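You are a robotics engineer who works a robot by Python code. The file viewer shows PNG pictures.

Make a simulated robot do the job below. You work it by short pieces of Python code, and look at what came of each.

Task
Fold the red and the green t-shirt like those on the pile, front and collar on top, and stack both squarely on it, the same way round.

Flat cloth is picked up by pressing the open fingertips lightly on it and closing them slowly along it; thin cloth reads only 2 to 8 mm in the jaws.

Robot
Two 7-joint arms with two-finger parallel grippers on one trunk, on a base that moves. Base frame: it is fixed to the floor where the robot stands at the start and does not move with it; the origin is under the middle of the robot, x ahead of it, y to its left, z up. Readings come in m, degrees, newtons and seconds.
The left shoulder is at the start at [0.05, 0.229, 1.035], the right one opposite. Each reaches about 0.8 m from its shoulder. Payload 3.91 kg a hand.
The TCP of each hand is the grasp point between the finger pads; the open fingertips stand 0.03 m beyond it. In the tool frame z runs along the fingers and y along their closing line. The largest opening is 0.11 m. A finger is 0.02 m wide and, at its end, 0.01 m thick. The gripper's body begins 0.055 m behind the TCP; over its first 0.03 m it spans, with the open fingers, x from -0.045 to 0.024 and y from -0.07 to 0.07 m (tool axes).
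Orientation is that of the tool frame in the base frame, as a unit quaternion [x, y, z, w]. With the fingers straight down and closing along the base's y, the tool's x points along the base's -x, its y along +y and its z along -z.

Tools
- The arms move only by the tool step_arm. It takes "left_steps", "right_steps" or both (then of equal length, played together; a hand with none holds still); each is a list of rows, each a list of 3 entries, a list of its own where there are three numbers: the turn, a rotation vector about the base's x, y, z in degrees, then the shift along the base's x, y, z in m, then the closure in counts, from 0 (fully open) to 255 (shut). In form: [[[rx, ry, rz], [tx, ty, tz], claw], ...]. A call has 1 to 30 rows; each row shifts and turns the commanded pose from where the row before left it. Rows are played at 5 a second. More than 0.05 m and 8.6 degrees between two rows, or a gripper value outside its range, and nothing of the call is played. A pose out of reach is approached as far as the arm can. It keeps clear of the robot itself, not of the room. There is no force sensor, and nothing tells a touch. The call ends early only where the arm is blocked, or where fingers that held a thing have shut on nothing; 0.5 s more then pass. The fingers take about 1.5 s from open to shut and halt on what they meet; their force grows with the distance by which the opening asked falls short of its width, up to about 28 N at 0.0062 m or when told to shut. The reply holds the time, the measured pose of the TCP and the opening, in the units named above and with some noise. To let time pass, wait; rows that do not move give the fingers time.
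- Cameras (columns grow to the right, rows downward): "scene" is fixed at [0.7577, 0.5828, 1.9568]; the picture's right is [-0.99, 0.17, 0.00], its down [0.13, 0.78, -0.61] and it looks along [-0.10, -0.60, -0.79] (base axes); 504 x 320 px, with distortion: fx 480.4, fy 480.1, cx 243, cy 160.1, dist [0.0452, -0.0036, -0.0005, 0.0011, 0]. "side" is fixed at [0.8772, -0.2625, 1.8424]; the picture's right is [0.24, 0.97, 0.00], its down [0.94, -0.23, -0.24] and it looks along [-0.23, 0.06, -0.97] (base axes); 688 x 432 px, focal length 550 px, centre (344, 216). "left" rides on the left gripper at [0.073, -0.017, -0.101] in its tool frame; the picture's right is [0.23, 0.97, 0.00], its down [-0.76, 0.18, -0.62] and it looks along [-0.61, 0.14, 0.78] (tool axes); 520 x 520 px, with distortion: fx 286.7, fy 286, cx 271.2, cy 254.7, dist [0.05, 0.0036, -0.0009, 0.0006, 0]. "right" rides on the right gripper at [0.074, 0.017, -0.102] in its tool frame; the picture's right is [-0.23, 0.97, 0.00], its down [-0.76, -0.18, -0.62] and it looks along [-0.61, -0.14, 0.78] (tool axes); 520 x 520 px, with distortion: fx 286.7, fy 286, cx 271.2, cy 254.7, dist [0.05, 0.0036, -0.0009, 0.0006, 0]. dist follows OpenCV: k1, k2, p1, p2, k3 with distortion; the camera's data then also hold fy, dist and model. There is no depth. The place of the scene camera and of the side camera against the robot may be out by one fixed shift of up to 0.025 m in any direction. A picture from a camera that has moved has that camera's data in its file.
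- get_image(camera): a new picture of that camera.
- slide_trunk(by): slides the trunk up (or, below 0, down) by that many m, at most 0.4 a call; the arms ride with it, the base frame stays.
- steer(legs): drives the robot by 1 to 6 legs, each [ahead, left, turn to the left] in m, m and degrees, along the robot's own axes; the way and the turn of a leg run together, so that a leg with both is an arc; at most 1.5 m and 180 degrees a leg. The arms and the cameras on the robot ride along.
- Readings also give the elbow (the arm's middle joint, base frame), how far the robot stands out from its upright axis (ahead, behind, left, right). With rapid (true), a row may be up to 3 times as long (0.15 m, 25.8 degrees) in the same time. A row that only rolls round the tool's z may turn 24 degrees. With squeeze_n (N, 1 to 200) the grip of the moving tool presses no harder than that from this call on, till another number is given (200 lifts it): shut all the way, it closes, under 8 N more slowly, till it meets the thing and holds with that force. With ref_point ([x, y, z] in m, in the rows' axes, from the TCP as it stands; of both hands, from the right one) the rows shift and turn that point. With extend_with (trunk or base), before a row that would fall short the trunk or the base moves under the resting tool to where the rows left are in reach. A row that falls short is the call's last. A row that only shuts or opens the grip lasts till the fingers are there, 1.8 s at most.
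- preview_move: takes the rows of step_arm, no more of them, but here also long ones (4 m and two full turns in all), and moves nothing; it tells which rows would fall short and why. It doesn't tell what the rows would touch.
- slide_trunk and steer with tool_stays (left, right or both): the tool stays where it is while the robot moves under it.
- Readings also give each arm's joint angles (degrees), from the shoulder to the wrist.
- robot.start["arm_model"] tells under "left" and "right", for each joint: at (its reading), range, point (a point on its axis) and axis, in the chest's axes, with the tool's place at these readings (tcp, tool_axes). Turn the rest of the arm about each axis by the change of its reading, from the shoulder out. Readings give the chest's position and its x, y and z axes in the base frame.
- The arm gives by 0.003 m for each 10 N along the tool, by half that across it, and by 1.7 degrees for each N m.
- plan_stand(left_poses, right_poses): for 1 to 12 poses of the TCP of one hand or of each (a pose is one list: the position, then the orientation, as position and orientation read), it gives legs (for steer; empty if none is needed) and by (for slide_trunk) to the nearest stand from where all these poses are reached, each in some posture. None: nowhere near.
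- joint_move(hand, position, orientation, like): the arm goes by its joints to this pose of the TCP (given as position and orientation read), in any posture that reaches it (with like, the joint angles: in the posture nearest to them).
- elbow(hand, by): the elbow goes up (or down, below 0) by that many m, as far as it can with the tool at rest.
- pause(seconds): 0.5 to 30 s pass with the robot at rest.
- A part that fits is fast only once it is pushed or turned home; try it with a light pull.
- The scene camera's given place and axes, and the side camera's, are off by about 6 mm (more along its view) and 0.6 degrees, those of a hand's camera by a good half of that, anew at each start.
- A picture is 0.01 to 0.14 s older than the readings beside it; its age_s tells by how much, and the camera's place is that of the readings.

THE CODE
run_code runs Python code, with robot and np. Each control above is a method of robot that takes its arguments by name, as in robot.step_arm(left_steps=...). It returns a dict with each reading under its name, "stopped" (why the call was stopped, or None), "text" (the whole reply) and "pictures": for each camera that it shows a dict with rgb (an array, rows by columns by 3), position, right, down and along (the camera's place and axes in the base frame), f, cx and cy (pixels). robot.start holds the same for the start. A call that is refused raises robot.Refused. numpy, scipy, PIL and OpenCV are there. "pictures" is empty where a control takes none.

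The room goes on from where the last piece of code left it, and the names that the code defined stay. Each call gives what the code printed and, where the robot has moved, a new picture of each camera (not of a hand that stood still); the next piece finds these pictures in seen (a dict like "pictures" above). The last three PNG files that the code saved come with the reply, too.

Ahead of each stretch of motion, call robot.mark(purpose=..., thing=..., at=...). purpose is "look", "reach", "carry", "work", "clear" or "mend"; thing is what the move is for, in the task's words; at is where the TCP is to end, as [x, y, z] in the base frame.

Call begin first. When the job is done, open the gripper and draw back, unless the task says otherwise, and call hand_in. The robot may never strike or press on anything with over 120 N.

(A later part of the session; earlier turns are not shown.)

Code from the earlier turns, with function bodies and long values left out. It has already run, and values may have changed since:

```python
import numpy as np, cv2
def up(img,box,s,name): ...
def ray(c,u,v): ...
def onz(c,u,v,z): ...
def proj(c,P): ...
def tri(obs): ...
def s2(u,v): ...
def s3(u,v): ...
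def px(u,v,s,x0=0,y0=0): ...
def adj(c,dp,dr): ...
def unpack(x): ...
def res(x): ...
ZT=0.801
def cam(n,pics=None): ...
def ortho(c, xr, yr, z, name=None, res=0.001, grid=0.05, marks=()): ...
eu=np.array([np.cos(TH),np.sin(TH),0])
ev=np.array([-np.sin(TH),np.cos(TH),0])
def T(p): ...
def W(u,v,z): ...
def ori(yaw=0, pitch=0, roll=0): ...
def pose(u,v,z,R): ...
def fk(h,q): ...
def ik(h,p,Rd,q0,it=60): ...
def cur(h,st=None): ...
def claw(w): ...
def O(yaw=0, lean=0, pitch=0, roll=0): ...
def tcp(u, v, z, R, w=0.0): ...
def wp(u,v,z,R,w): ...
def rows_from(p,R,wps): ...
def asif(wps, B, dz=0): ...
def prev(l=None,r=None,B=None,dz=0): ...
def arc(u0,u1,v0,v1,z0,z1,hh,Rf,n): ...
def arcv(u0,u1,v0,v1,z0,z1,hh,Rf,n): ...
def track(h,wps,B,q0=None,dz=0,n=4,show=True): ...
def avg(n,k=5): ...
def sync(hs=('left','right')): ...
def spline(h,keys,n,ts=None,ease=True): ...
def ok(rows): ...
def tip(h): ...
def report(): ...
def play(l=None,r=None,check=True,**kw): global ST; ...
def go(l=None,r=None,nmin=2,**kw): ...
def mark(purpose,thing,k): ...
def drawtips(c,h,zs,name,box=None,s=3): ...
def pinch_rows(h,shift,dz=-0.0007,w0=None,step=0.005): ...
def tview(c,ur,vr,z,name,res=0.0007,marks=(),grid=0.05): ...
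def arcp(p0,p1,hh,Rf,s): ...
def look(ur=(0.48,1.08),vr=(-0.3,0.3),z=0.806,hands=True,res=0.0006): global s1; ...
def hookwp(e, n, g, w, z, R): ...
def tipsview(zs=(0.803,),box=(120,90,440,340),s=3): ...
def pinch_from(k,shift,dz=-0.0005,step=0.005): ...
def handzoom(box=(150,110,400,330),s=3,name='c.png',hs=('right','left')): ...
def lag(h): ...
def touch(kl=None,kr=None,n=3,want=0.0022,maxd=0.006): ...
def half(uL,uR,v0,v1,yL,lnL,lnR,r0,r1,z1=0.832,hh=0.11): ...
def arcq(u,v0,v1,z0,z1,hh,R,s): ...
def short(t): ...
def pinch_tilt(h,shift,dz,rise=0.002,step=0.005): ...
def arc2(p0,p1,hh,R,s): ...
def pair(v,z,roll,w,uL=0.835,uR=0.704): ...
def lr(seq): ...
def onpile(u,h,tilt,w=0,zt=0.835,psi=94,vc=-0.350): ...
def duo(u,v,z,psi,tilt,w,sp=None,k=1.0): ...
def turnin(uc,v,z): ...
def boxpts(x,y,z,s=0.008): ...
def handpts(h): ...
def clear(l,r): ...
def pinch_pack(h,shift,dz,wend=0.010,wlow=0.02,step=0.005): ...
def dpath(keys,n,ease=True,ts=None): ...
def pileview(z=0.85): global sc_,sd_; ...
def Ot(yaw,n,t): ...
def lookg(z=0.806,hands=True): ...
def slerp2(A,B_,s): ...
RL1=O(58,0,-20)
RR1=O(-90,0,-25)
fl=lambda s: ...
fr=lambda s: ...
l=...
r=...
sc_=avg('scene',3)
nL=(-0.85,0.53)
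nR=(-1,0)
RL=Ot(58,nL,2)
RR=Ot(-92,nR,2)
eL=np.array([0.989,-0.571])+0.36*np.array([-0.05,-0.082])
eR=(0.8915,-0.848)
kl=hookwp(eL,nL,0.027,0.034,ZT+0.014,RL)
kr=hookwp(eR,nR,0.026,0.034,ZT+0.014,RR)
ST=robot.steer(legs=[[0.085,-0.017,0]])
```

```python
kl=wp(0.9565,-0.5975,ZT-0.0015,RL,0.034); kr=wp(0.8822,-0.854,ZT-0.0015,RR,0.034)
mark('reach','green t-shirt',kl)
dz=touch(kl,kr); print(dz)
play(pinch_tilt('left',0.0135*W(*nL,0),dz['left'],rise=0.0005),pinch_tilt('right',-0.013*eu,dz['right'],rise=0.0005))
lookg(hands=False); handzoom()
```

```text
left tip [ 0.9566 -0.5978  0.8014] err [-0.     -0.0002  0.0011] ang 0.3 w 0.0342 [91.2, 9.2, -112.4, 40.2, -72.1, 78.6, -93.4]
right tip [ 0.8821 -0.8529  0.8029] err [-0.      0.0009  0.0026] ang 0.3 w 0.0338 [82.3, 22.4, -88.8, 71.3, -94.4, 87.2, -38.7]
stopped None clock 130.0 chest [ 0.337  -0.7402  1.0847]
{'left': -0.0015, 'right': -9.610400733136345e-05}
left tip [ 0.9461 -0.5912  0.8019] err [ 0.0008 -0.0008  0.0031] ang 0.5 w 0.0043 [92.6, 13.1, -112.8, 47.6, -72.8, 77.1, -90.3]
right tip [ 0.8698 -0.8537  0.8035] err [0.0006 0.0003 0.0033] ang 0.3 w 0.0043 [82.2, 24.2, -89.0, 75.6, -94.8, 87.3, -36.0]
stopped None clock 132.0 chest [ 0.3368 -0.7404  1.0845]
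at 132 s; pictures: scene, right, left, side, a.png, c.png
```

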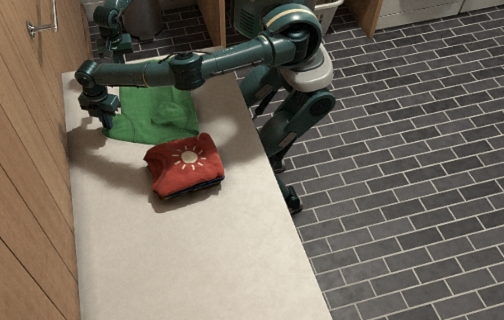

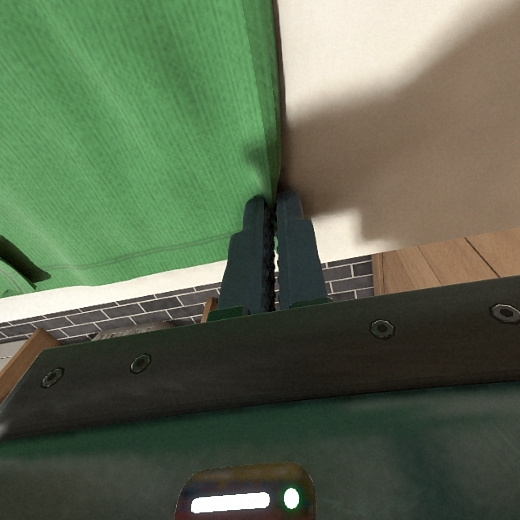

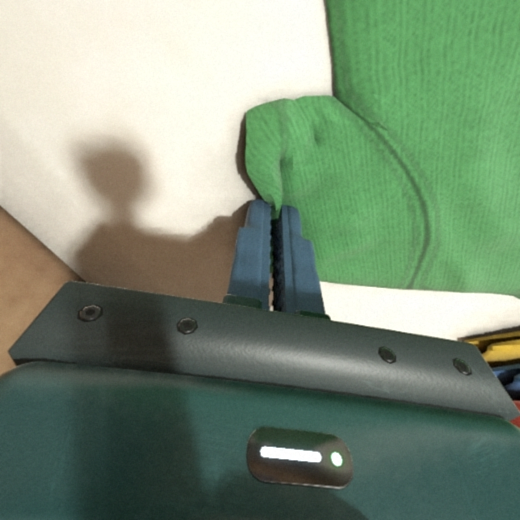

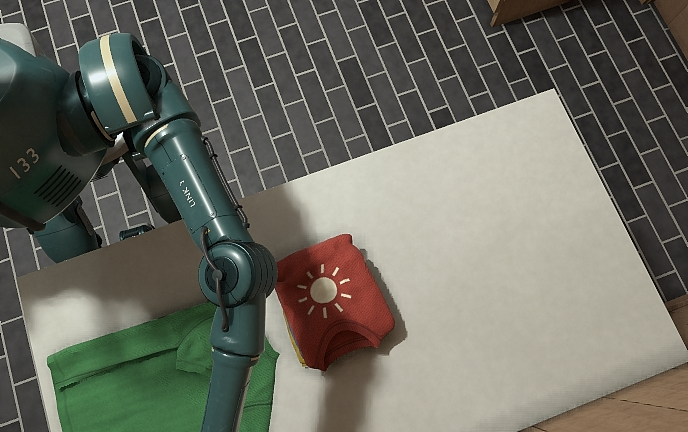

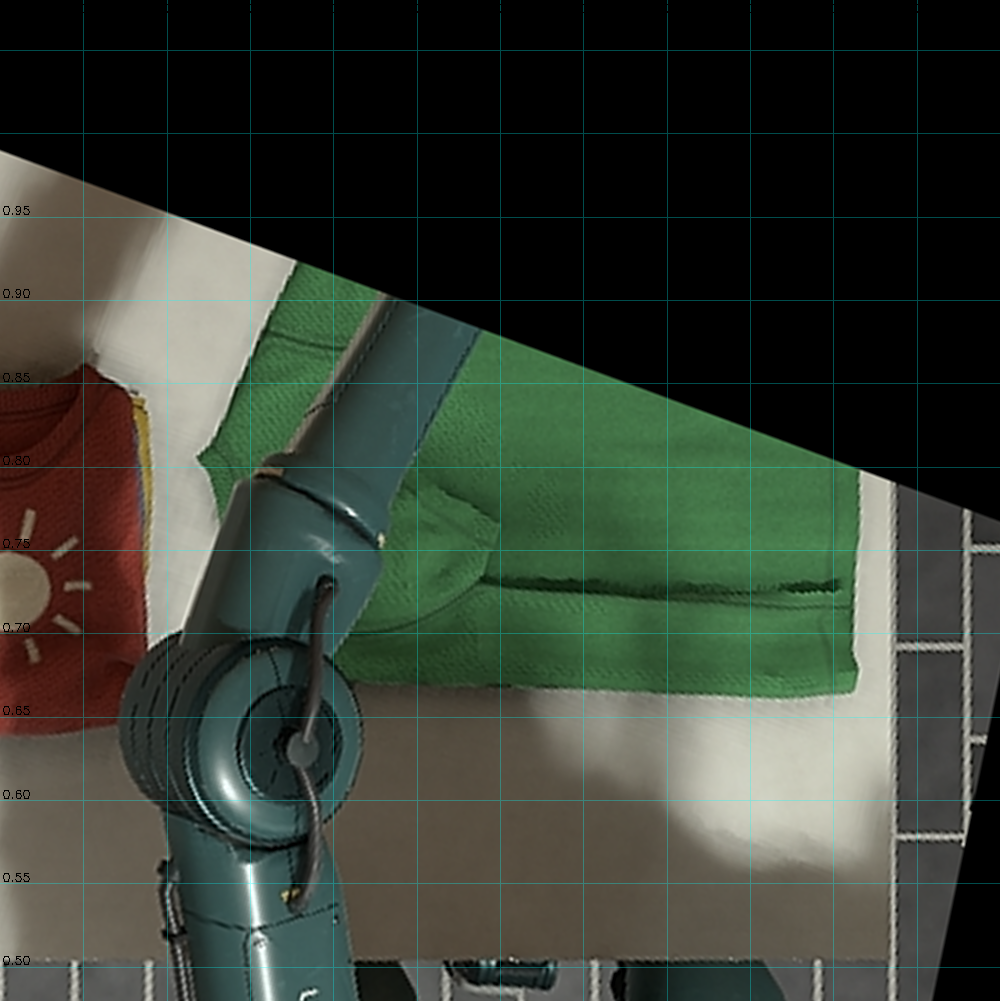

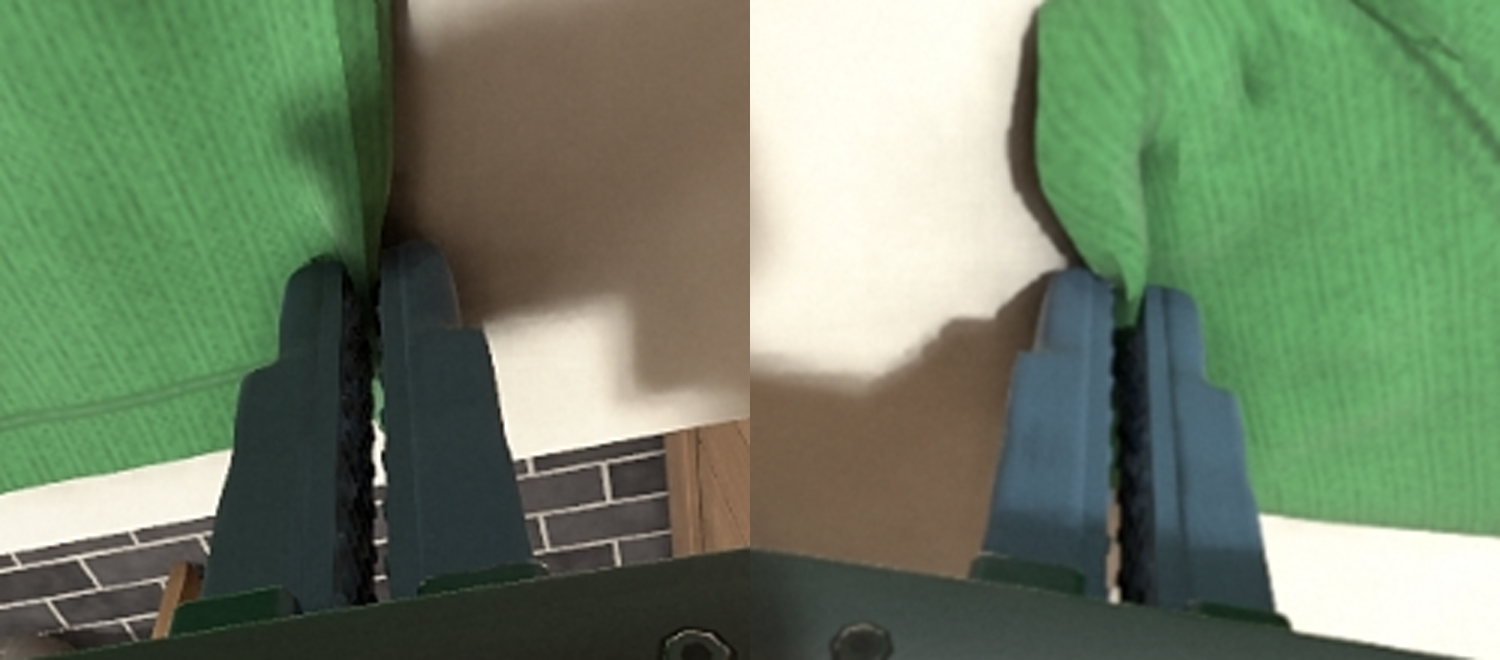

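```python
RL1=O(118.5,0,20); RR1=O(-92,0,25); RL0,RR0=RL,RR
fl=lambda s:arc2((0.9453,-0.5905,0.802),(0.742,-0.584,0.824),0.076,slerp2(RL0,RL1,s),s)
fr=lambda s:arc2((0.869,-0.854,0.803),(0.786,-0.851,0.814),0.025,slerp2(RR0,RR1,s),s)
N=15
mark('work','green t-shirt',fl(1))
play([fl(i/N) for i in range(1,N+1)],[fr(i/N) for i in range(1,N+1)])
lookg(); tview(avg('scene',4),(0.48,1.08),(-0.95,-0.35),0.806,'c.png',0.0006)
```

```text
left tip [ 0.7414 -0.5845  0.8274] err [-0.0005 -0.0005 -0.    ] ang 0.4 w 0.0025 [111.4, 41.3, -124.8, 130.1, -112.6, 64.0, 31.7]
right tip [ 0.7868 -0.8511  0.8172] err [ 0.0008 -0.0001  0.0005] ang 0.1 w 0.004 [81.6, 38.5, -94.6, 121.1, -125.7, 82.7, -1.8]
stopped None clock 135.5 chest [ 0.3375 -0.7401  1.0855]
at 135 s; pictures: scene, right, left, side, a.png, b.png, c.png
```

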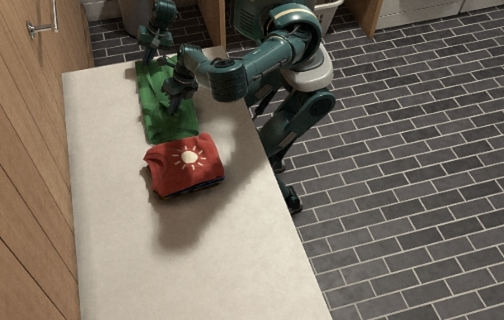

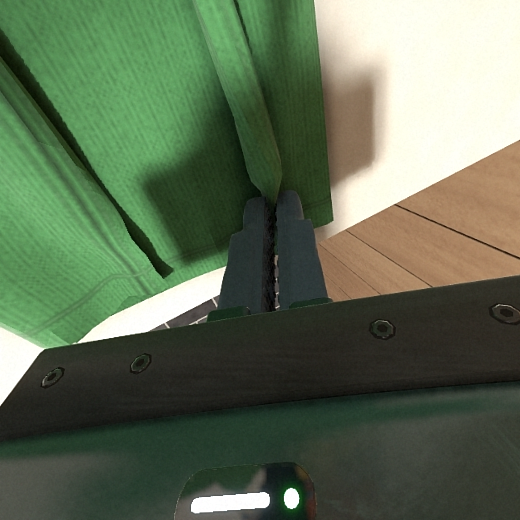

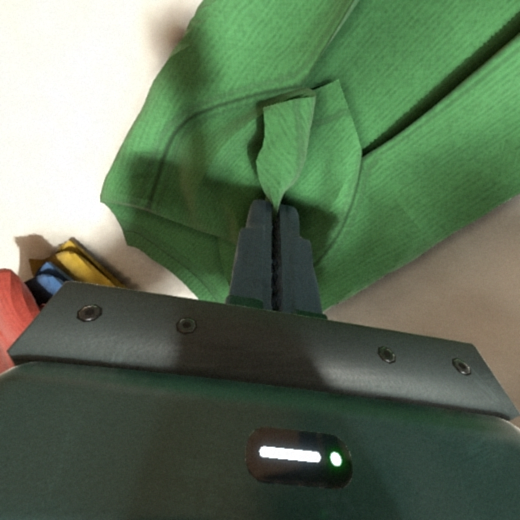

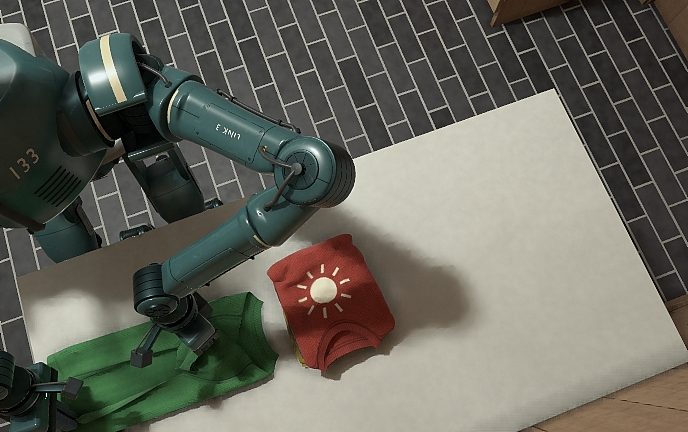

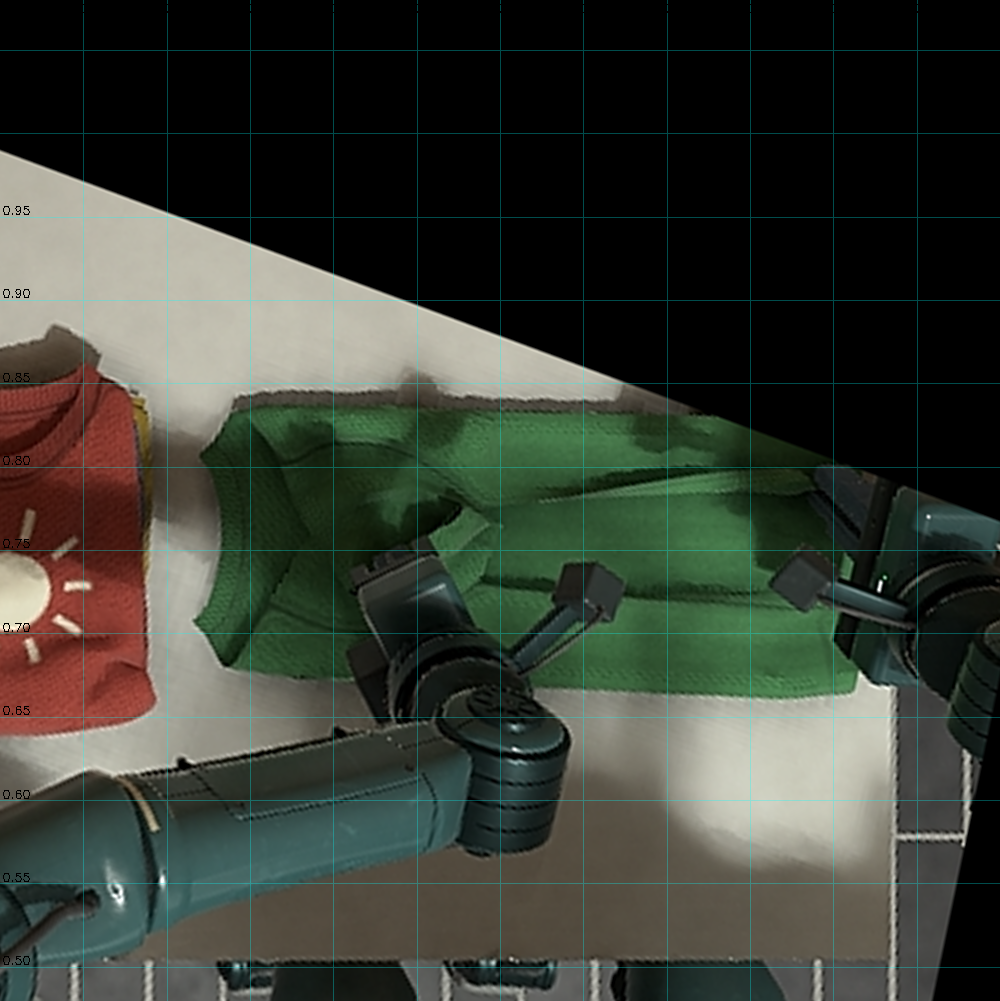

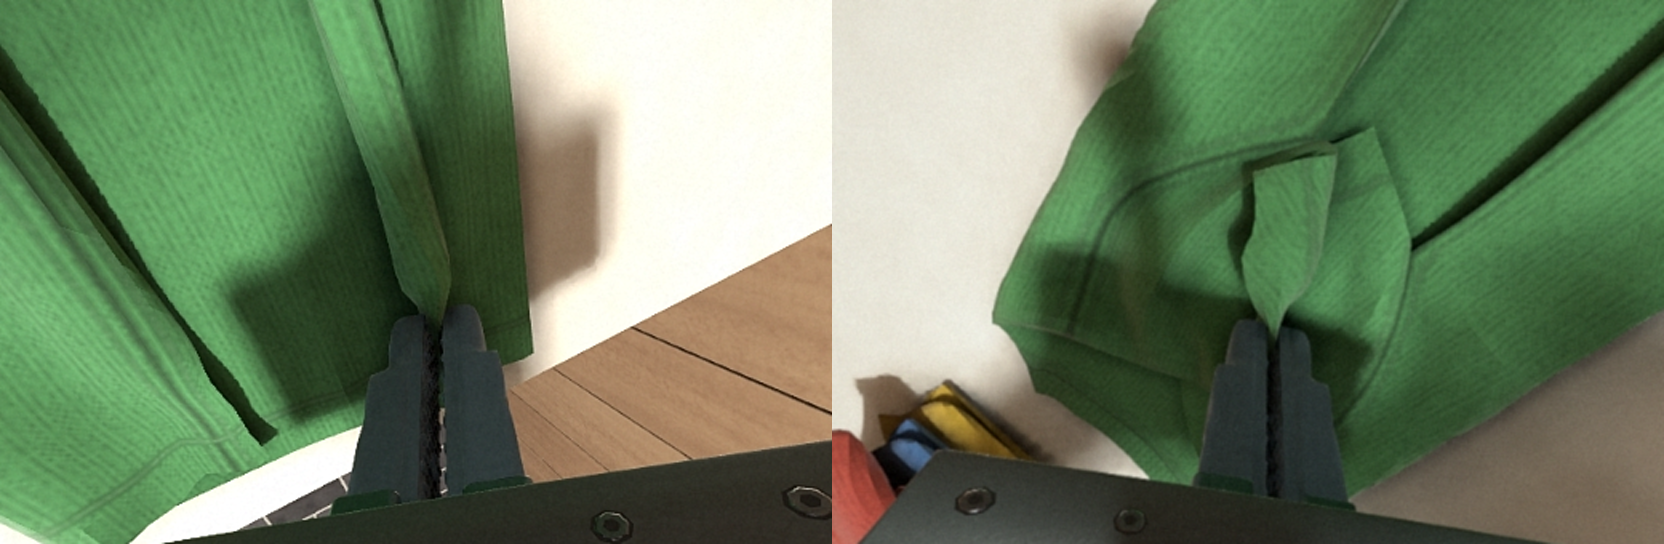

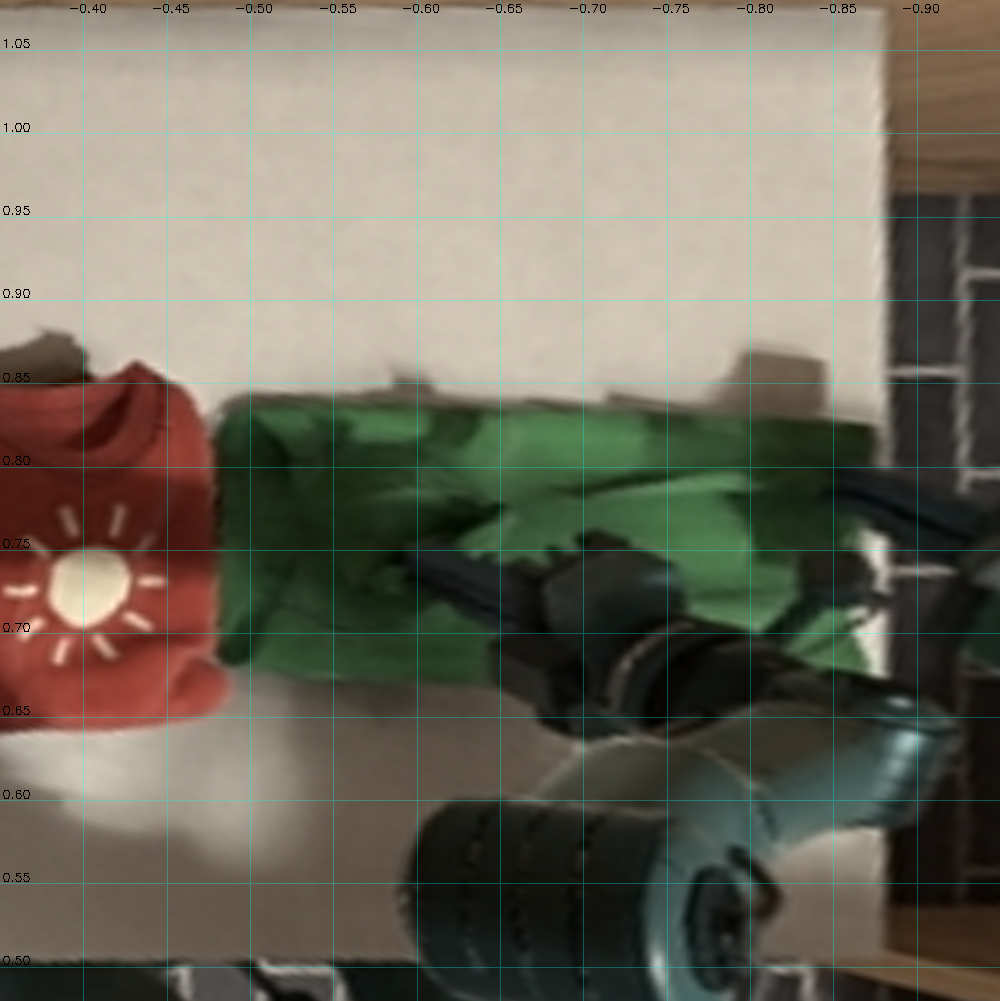

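```python
l=[wp(0.739,-0.584,0.821,RL1,0),wp(0.737,-0.584,0.818,RL1,0),wp(0.737,-0.584,0.817,RL1,0.014),wp(0.735,-0.585,0.816,RL1,0.026),wp(0.732,-0.587,0.815,RL1,0.034),wp(0.732,-0.587,0.815,RL1,0.034)]
r=[wp(0.783,-0.851,0.812,RR1,0),wp(0.780,-0.851,0.811,RR1,0),wp(0.780,-0.851,0.810,RR1,0.014),wp(0.778,-0.851,0.809,RR1,0.026),wp(0.775,-0.851,0.808,RR1,0.034),wp(0.775,-0.851,0.808,RR1,0.034)]
for i in range(1,5):
    k=i/4
    l.append(wp(0.732-0.052*k,-0.587-0.02*k,0.815+0.003*k,O(118.5,0,20-12*k),0.034)); r.append(wp(0.775-0.04*k,-0.851,0.808+0.004*k,O(-92,0,25-15*k),0.034))
for i in range(1,4):
    k=i/3
    l.append(wp(0.68+0.012*k*k,-0.607-0.012*k,0.818+0.06*k,O(118.5+12*k,0,8-8*k),0.034)); r.append(wp(0.735-0.025*k,-0.851-0.012*k,0.812+0.05*k,O(-92+16*k,0,10-10*k),0.034))
mark('clear','green t-shirt',l[-1])
play(l,r); lookg(); tview(avg('scene',4),(0.48,1.08),(-0.95,-0.35),0.806,'c.png',0.0006)
def pairg(v,z,roll,w,du=0.0,lnR=4): 
    return wp(0.808+du,v,z,O(178,0,0,roll),w),wp(0.679+du,v,z,O(-2,lnR,0,roll),w)
for B in[None,(0.32,-0.74,0),(0.32,-0.755,0),(0.31,-0.745,0)]:
  for lnR in(4,0):
    seq=[(wp(0.78,-0.72,0.88,O(155,0,0,5),0.04),wp(0.68,-0.87,0.86,O(-35,2,0,5),0.04)),pairg(-0.858,0.83,12,0.04,0,lnR),pairg(-0.858,0.80,12,0.04,0,lnR),pairg(-0.8,0.89,9,0,0.002,lnR),pairg(-0.68,0.93,6,0,0.006,lnR),pairg(-0.57,0.89,3,0,0.01,lnR),pairg(-0.53,0.823,2,0,0.012,lnR),pairg(-0.485,0.823,15,0.034,0.012,lnR)]
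    print(B,lnR,short(prev(*lr(seq),B)))
```

```text
left tip [ 0.6915 -0.6188  0.8774] err [-0.0005  0.0003 -0.0006] ang 0.4 w 0.0342 [114.9, 36.3, -115.7, 123.6, -78.3, 70.8, 30.8]
right tip [ 0.7105 -0.8631  0.8622] err [ 0.0003 -0.0002  0.0002] ang 0.4 w 0.0338 [86.3, 40.8, -87.5, 120.4, -92.6, 91.2, -24.4]
stopped None clock 138.6 chest [ 0.3376 -0.7401  1.0905]
None 4 OK
None 0 OK
(0.32, -0.74, 0) 4 left: row 3 (row 3: joint 2 at its end (1 is at the shoulder); short by 0.029 m and 0.0 degrees
(0.32, -0.74, 0) 0 left: row 3 (row 3: joint 2 at its end (1 is at the shoulder); short by 0.029 m and 0.0 degrees
(0.32, -0.755, 0) 4 right: row 7, 8 (row 7: joint 2 at its end (1 is at the shoulder); short by 0.008 m and 0.0 degrees
(0.32, -0.755, 0) 0 right: row 7, 8 (row 7: joint 2 at its end (1 is at the shoulder); short by 0.01 m and 0.0 degrees
(0.31, -0.745, 0) 4 left: row 2, 3 (row 2: joint 2 at its end (1 is at the shoulder); short by 0.005 m and 1.0 degrees
(0.31, -0.745, 0) 0 left: row 2, 3 (row 2: joint 2 at its end (1 is at the shoulder); short by 0.005 m and 1.0 degrees
at 139 s; pictures: scene, right, left, side, a.png, b.png, c.png
```

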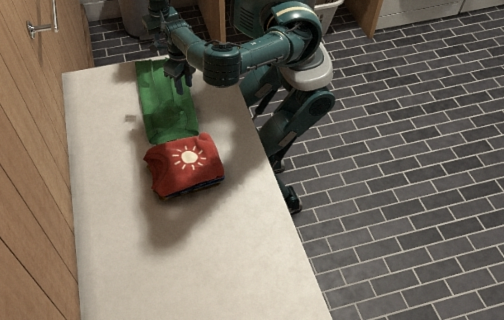

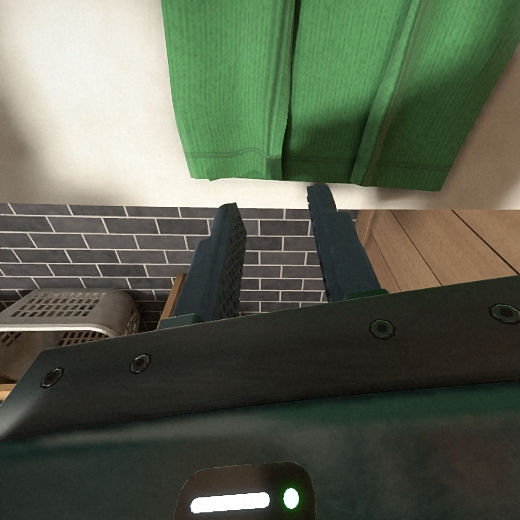

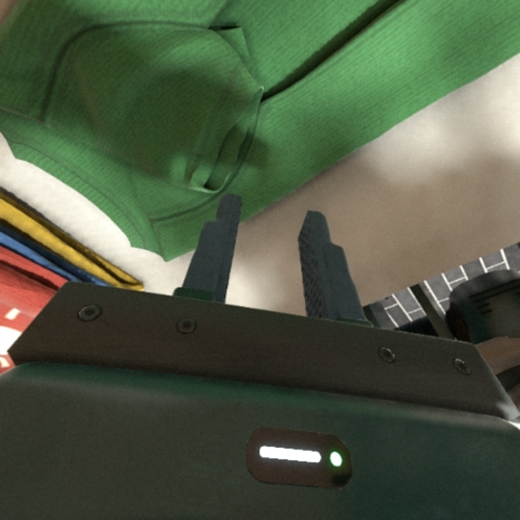

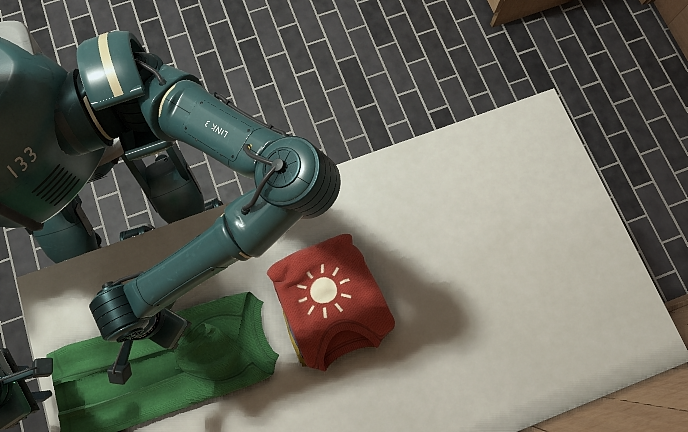

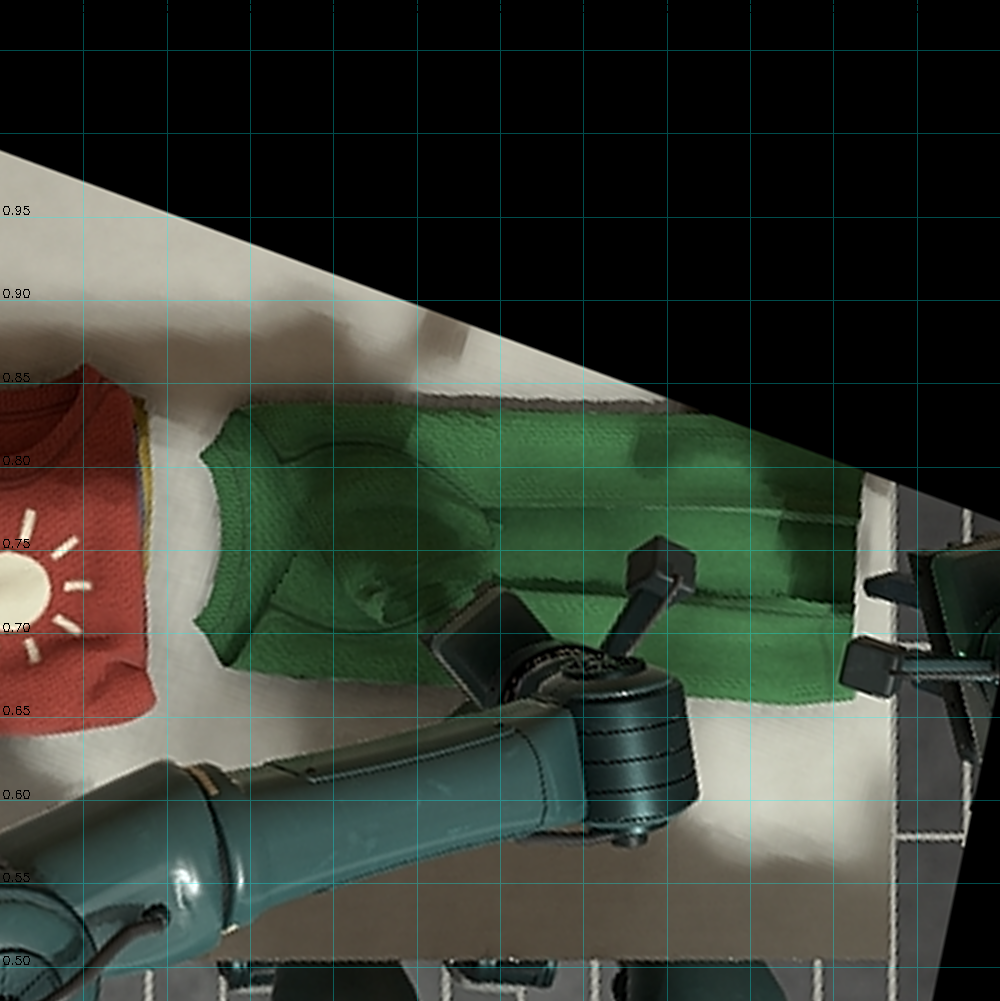

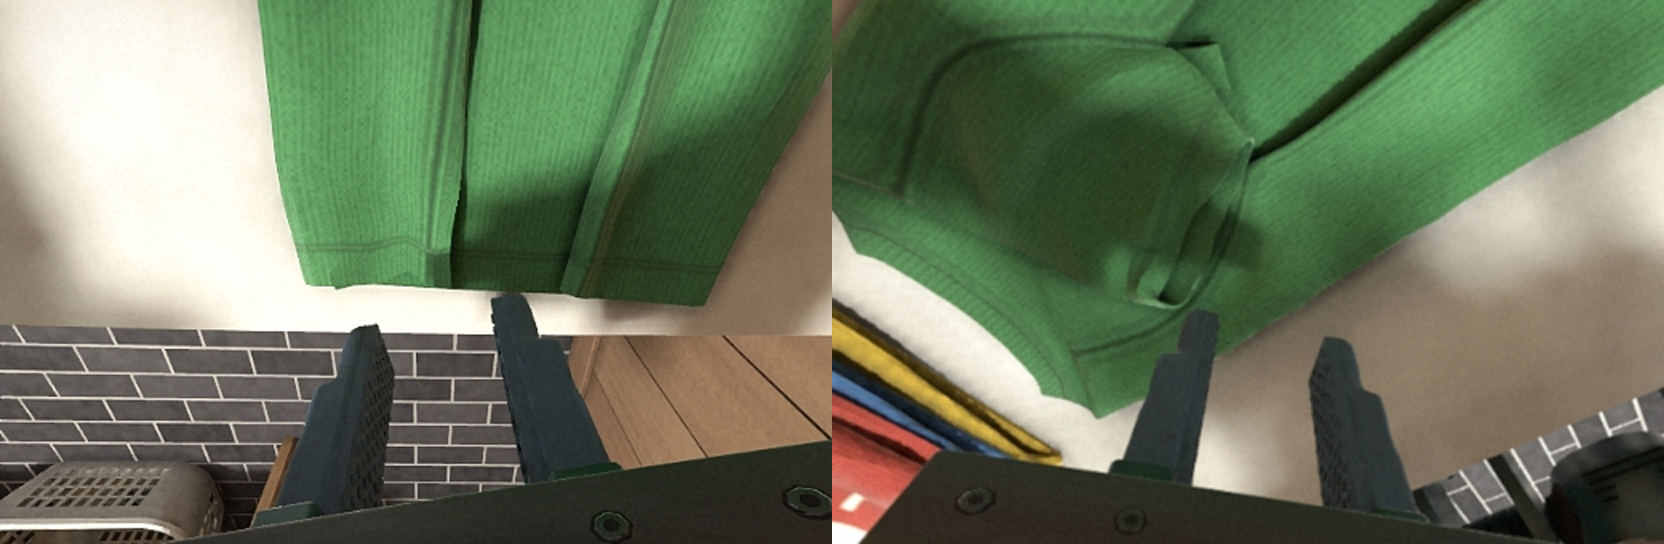

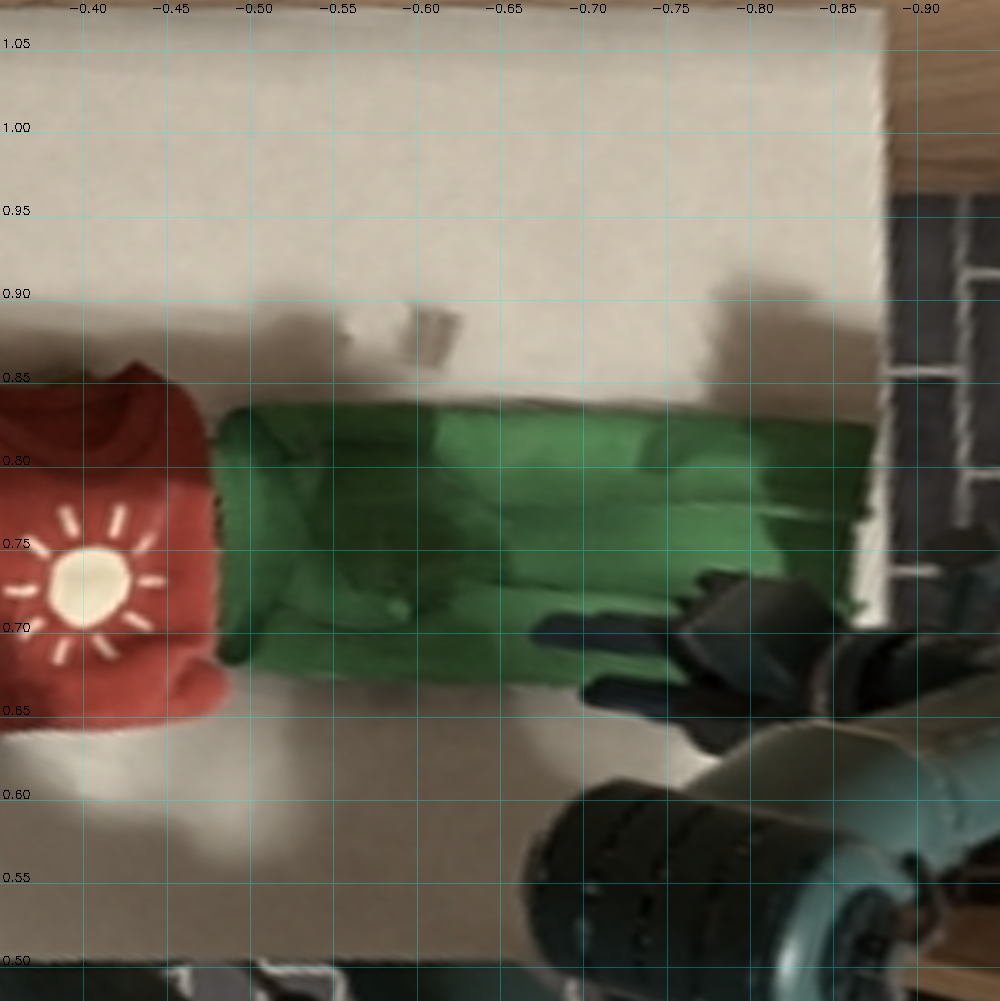

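```python
RL=O(178,0,0,8); RR=O(-2,4,0,8)
kl=wp(0.808,-0.858,0.822,RL,0.036); kr=wp(0.677,-0.853,0.822,RR,0.036)
mark('reach','green t-shirt',kl)
ts=np.array([0,0.45,0.8,1])
l=spline('left',[wp(0.785,-0.72,0.885,O(155,0,0,3),0.036),wp(0.808,-0.83,0.86,O(175,0,0,7),0.036),kl],14,ts)
r=spline('right',[wp(0.68,-0.87,0.86,O(-35,2,0,4),0.036),wp(0.677,-0.858,0.845,O(-6,4,0,7),0.036),kr],14,ts)
print(clear(l,r).min()); assert clear(l,r).min()>0.008
play(l,r); tipsview()
```

```text
0.004
Traceback (most recent call last):
  File "code64", line 8, in <module>
    print(clear(l,r).min()); assert clear(l,r).min()>0.008
                                    ^^^^^^^^^^^^^^^^^^^^^^
AssertionError
at 139 s; pictures: none, as the robot has not moved
```

```python
print(clear(l,r))
ts=np.array([0,0.45,0.8,1])
l=spline('left',[wp(0.795,-0.69,0.885,O(158,0,0,3),0.036),wp(0.815,-0.82,0.86,O(177,0,0,7),0.036),kl],15,ts)
r=spline('right',[wp(0.675,-0.875,0.86,O(-24,4,0,4),0.036),wp(0.674,-0.86,0.845,O(-3,5,0,7),0.036),kr],15,ts)
print(clear(l,r)); assert clear(l,r).min()>0.008
play(l,r); tipsview()
```

```text
[0.069 0.05  0.048 0.06  0.051 0.042 0.025 0.004 0.006 0.018 0.013 0.014
 0.014 0.015]
[0.074 0.062 0.07  0.085 0.085 0.084 0.074 0.045 0.026 0.031 0.028 0.023
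 0.02  0.017 0.015]
Traceback (most recent call last):
  File "code65", line 7, in <module>
    play(l,r); tipsview()
    ~~~~^^^^^
  File "code11", line 30, in play
    a[h+'_steps']=rows_from(CMD[h][0],CMD[h][1],x); assert ok(a[h+'_steps']),(h,[(np.linalg.norm(q[0]).round(1),np.linalg.norm(q[1]).round(3)) for q in a[h+'_steps']])
                                                           ~~^^^^^^^^^^^^^^^
AssertionError: ('right', [(np.float64(4.5), np.float64(0.005)), (np.float64(5.7), np.float64(0.006)), (np.float64(6.9), np.float64(0.007)), (np.float64(7.9), np.float64(0.007)), (np.float64(8.7), np.float64(0.006)), (np.float64(9.4), np.float64(0.005)), (np.float64(9.4), np.float64(0.002)), (np.float64(5.2), np.float64(0.002)), (np.float64(5.1), np.float64(0.005)), (np.float64(4.9), np.float64(0.006)), (np.float64(4.6), np.float64(0.005)), (np.float64(1.3), np.float64(0.006)), (np.float64(0.5), np.float64(0.007)), (np.float64(0.4), np.float64(0.007)), (np.float64(0.3), np.float64(0.006))])
at 139 s; pictures: none, as the robot has not moved
```

```python
l=spline('left',[wp(0.795,-0.69,0.885,O(158,0,0,3),0.036),wp(0.815,-0.82,0.86,O(177,0,0,7),0.036),kl],18,ts)
r=spline('right',[wp(0.675,-0.875,0.86,O(-24,4,0,4),0.036),wp(0.674,-0.86,0.845,O(-3,5,0,7),0.036),kr],18,ts)
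play(l,r); tipsview()
```

```text
left tip [ 0.8077 -0.8582  0.8257] err [-0.0001 -0.0002  0.0003] ang 0.5 w 0.0342 [98.3, -20.1, -116.5, 50.8, -67.4, 80.3, 63.4]
right tip [ 0.6778 -0.8533  0.8264] err [ 0.0007 -0.0002  0.0005] ang 0.2 w 0.0367 [81.4, 46.5, -91.1, 130.7, -102.6, 80.3, -92.9]
stopped None clock 142.6 chest [ 0.3375 -0.7401  1.0904]
at 143 s; pictures: scene, right, left, side, a.png, b.png
```

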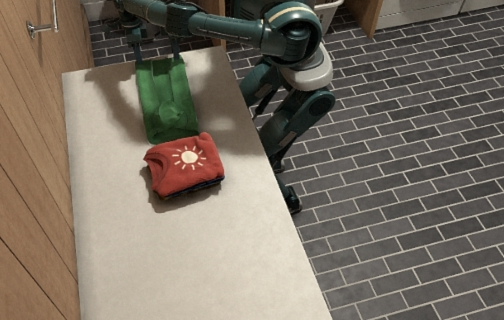

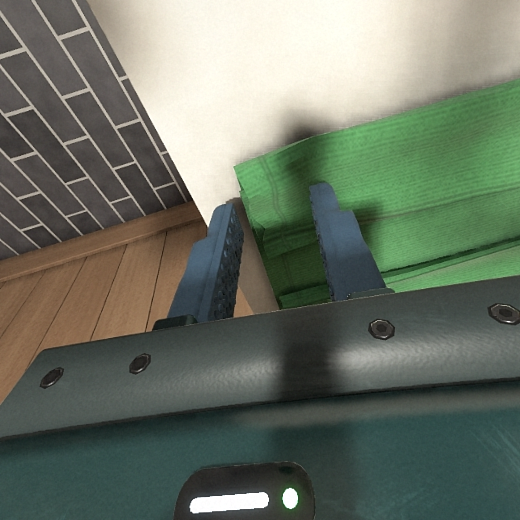

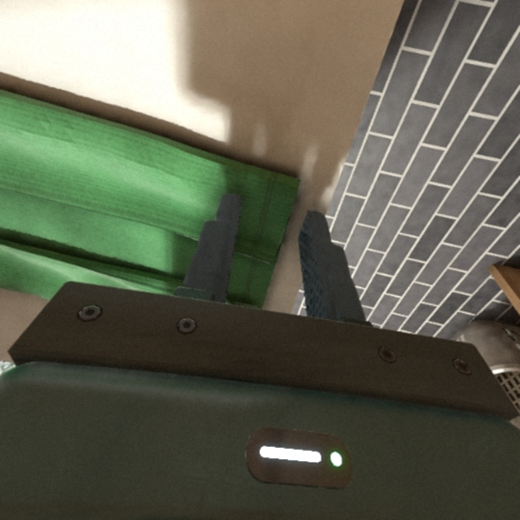

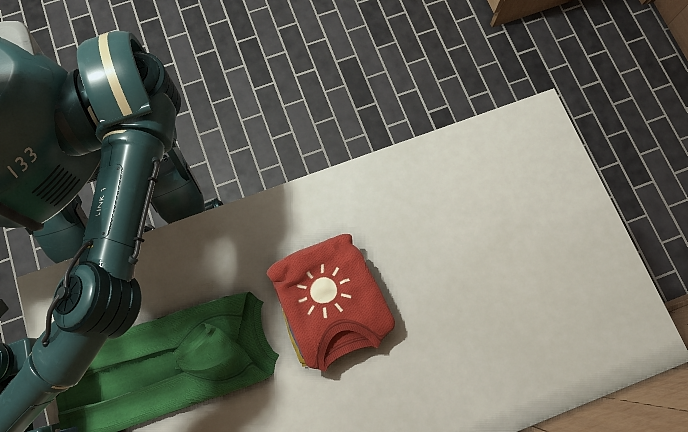

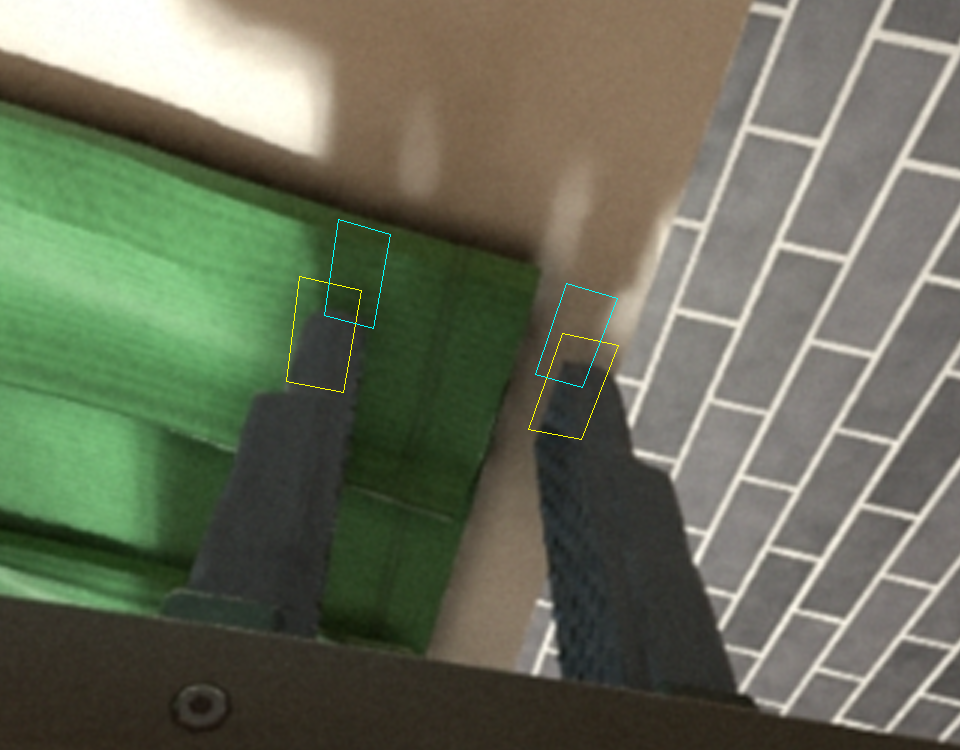

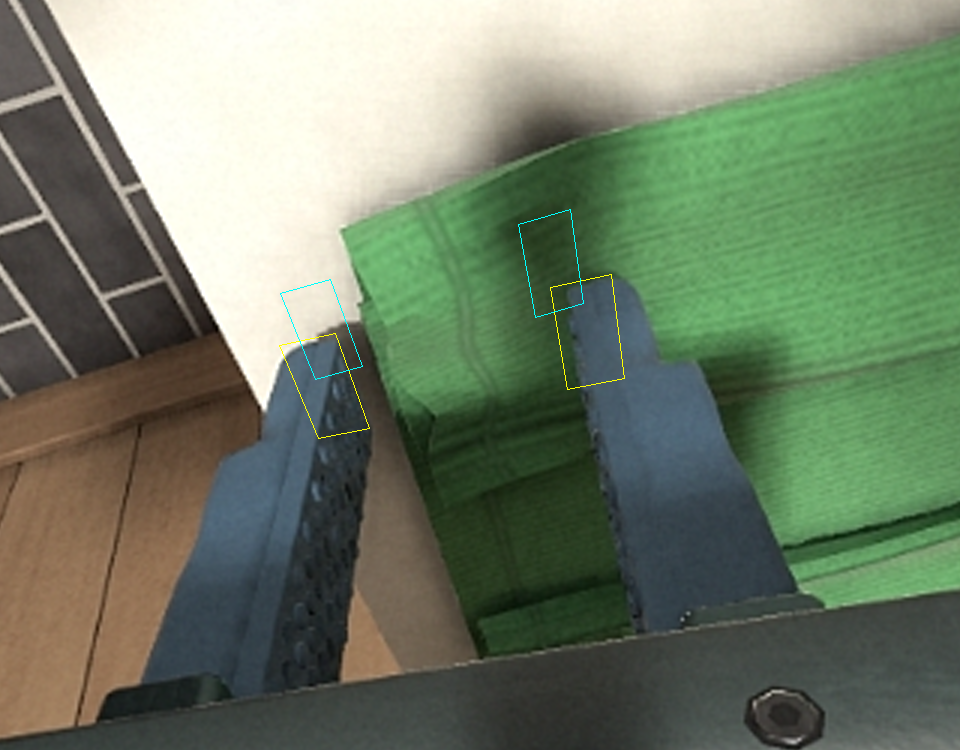

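```python
kl=wp(0.807,-0.858,ZT-0.001,RL,0.036); kr=wp(0.677,-0.855,ZT-0.0005,RR,0.036)
mark('reach','green t-shirt',kl)
dz=touch(kl,kr,n=4); print(dz)
play(pinch_tilt('left',0.012*ev,dz['left'],rise=0.0025),pinch_tilt('right',0.012*ev,dz['right'],rise=0.0025))
lookg(hands=False); handzoom()
```

```text
left tip [ 0.8068 -0.8577  0.8047] err [-0.0001  0.0002  0.0013] ang 0.5 w 0.0342 [94.6, -20.4, -115.5, 49.6, -71.7, 80.4, 64.0]
right tip [ 0.6775 -0.8551  0.8051] err [0.0004 0.0001 0.0007] ang 0.2 w 0.0367 [78.9, 46.7, -93.0, 130.0, -106.2, 78.5, -93.2]
stopped None clock 143.8 chest [ 0.3372 -0.74    1.0901]
left tip [ 0.8067 -0.8577  0.8047] err [-0.0002  0.0002  0.0013] ang 0.4 w 0.0342 [94.6, -20.4, -115.5, 49.7, -71.7, 80.4, 64.0]
right tip [ 0.6774 -0.855   0.805 ] err [0.0003 0.0001 0.0026] ang 0.3 w 0.0367 [78.9, 46.7, -93.0, 130.0, -106.3, 78.5, -93.2]
stopped None clock 144.2 chest [ 0.3371 -0.74    1.0901]
{'left': -0.0013947324652424297, 'right': -0.0001262825102632181}
left tip [ 0.8068 -0.8461  0.8042] err [-0.0002 -0.0001  0.0017] ang 0.3 w 0.004 [95.5, -17.4, -115.5, 54.2, -72.0, 79.0, 65.3]
right tip [ 0.677  -0.8431  0.8041] err [-0.0001 -0.0001  0.0012] ang 0.3 w 0.005 [78.6, 44.2, -92.9, 129.3, -106.8, 78.7, -91.3]
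stopped None clock 145.7 chest [ 0.3371 -0.7402  1.0899]
at 146 s; pictures: scene, right, left, side, a.png, c.png
```

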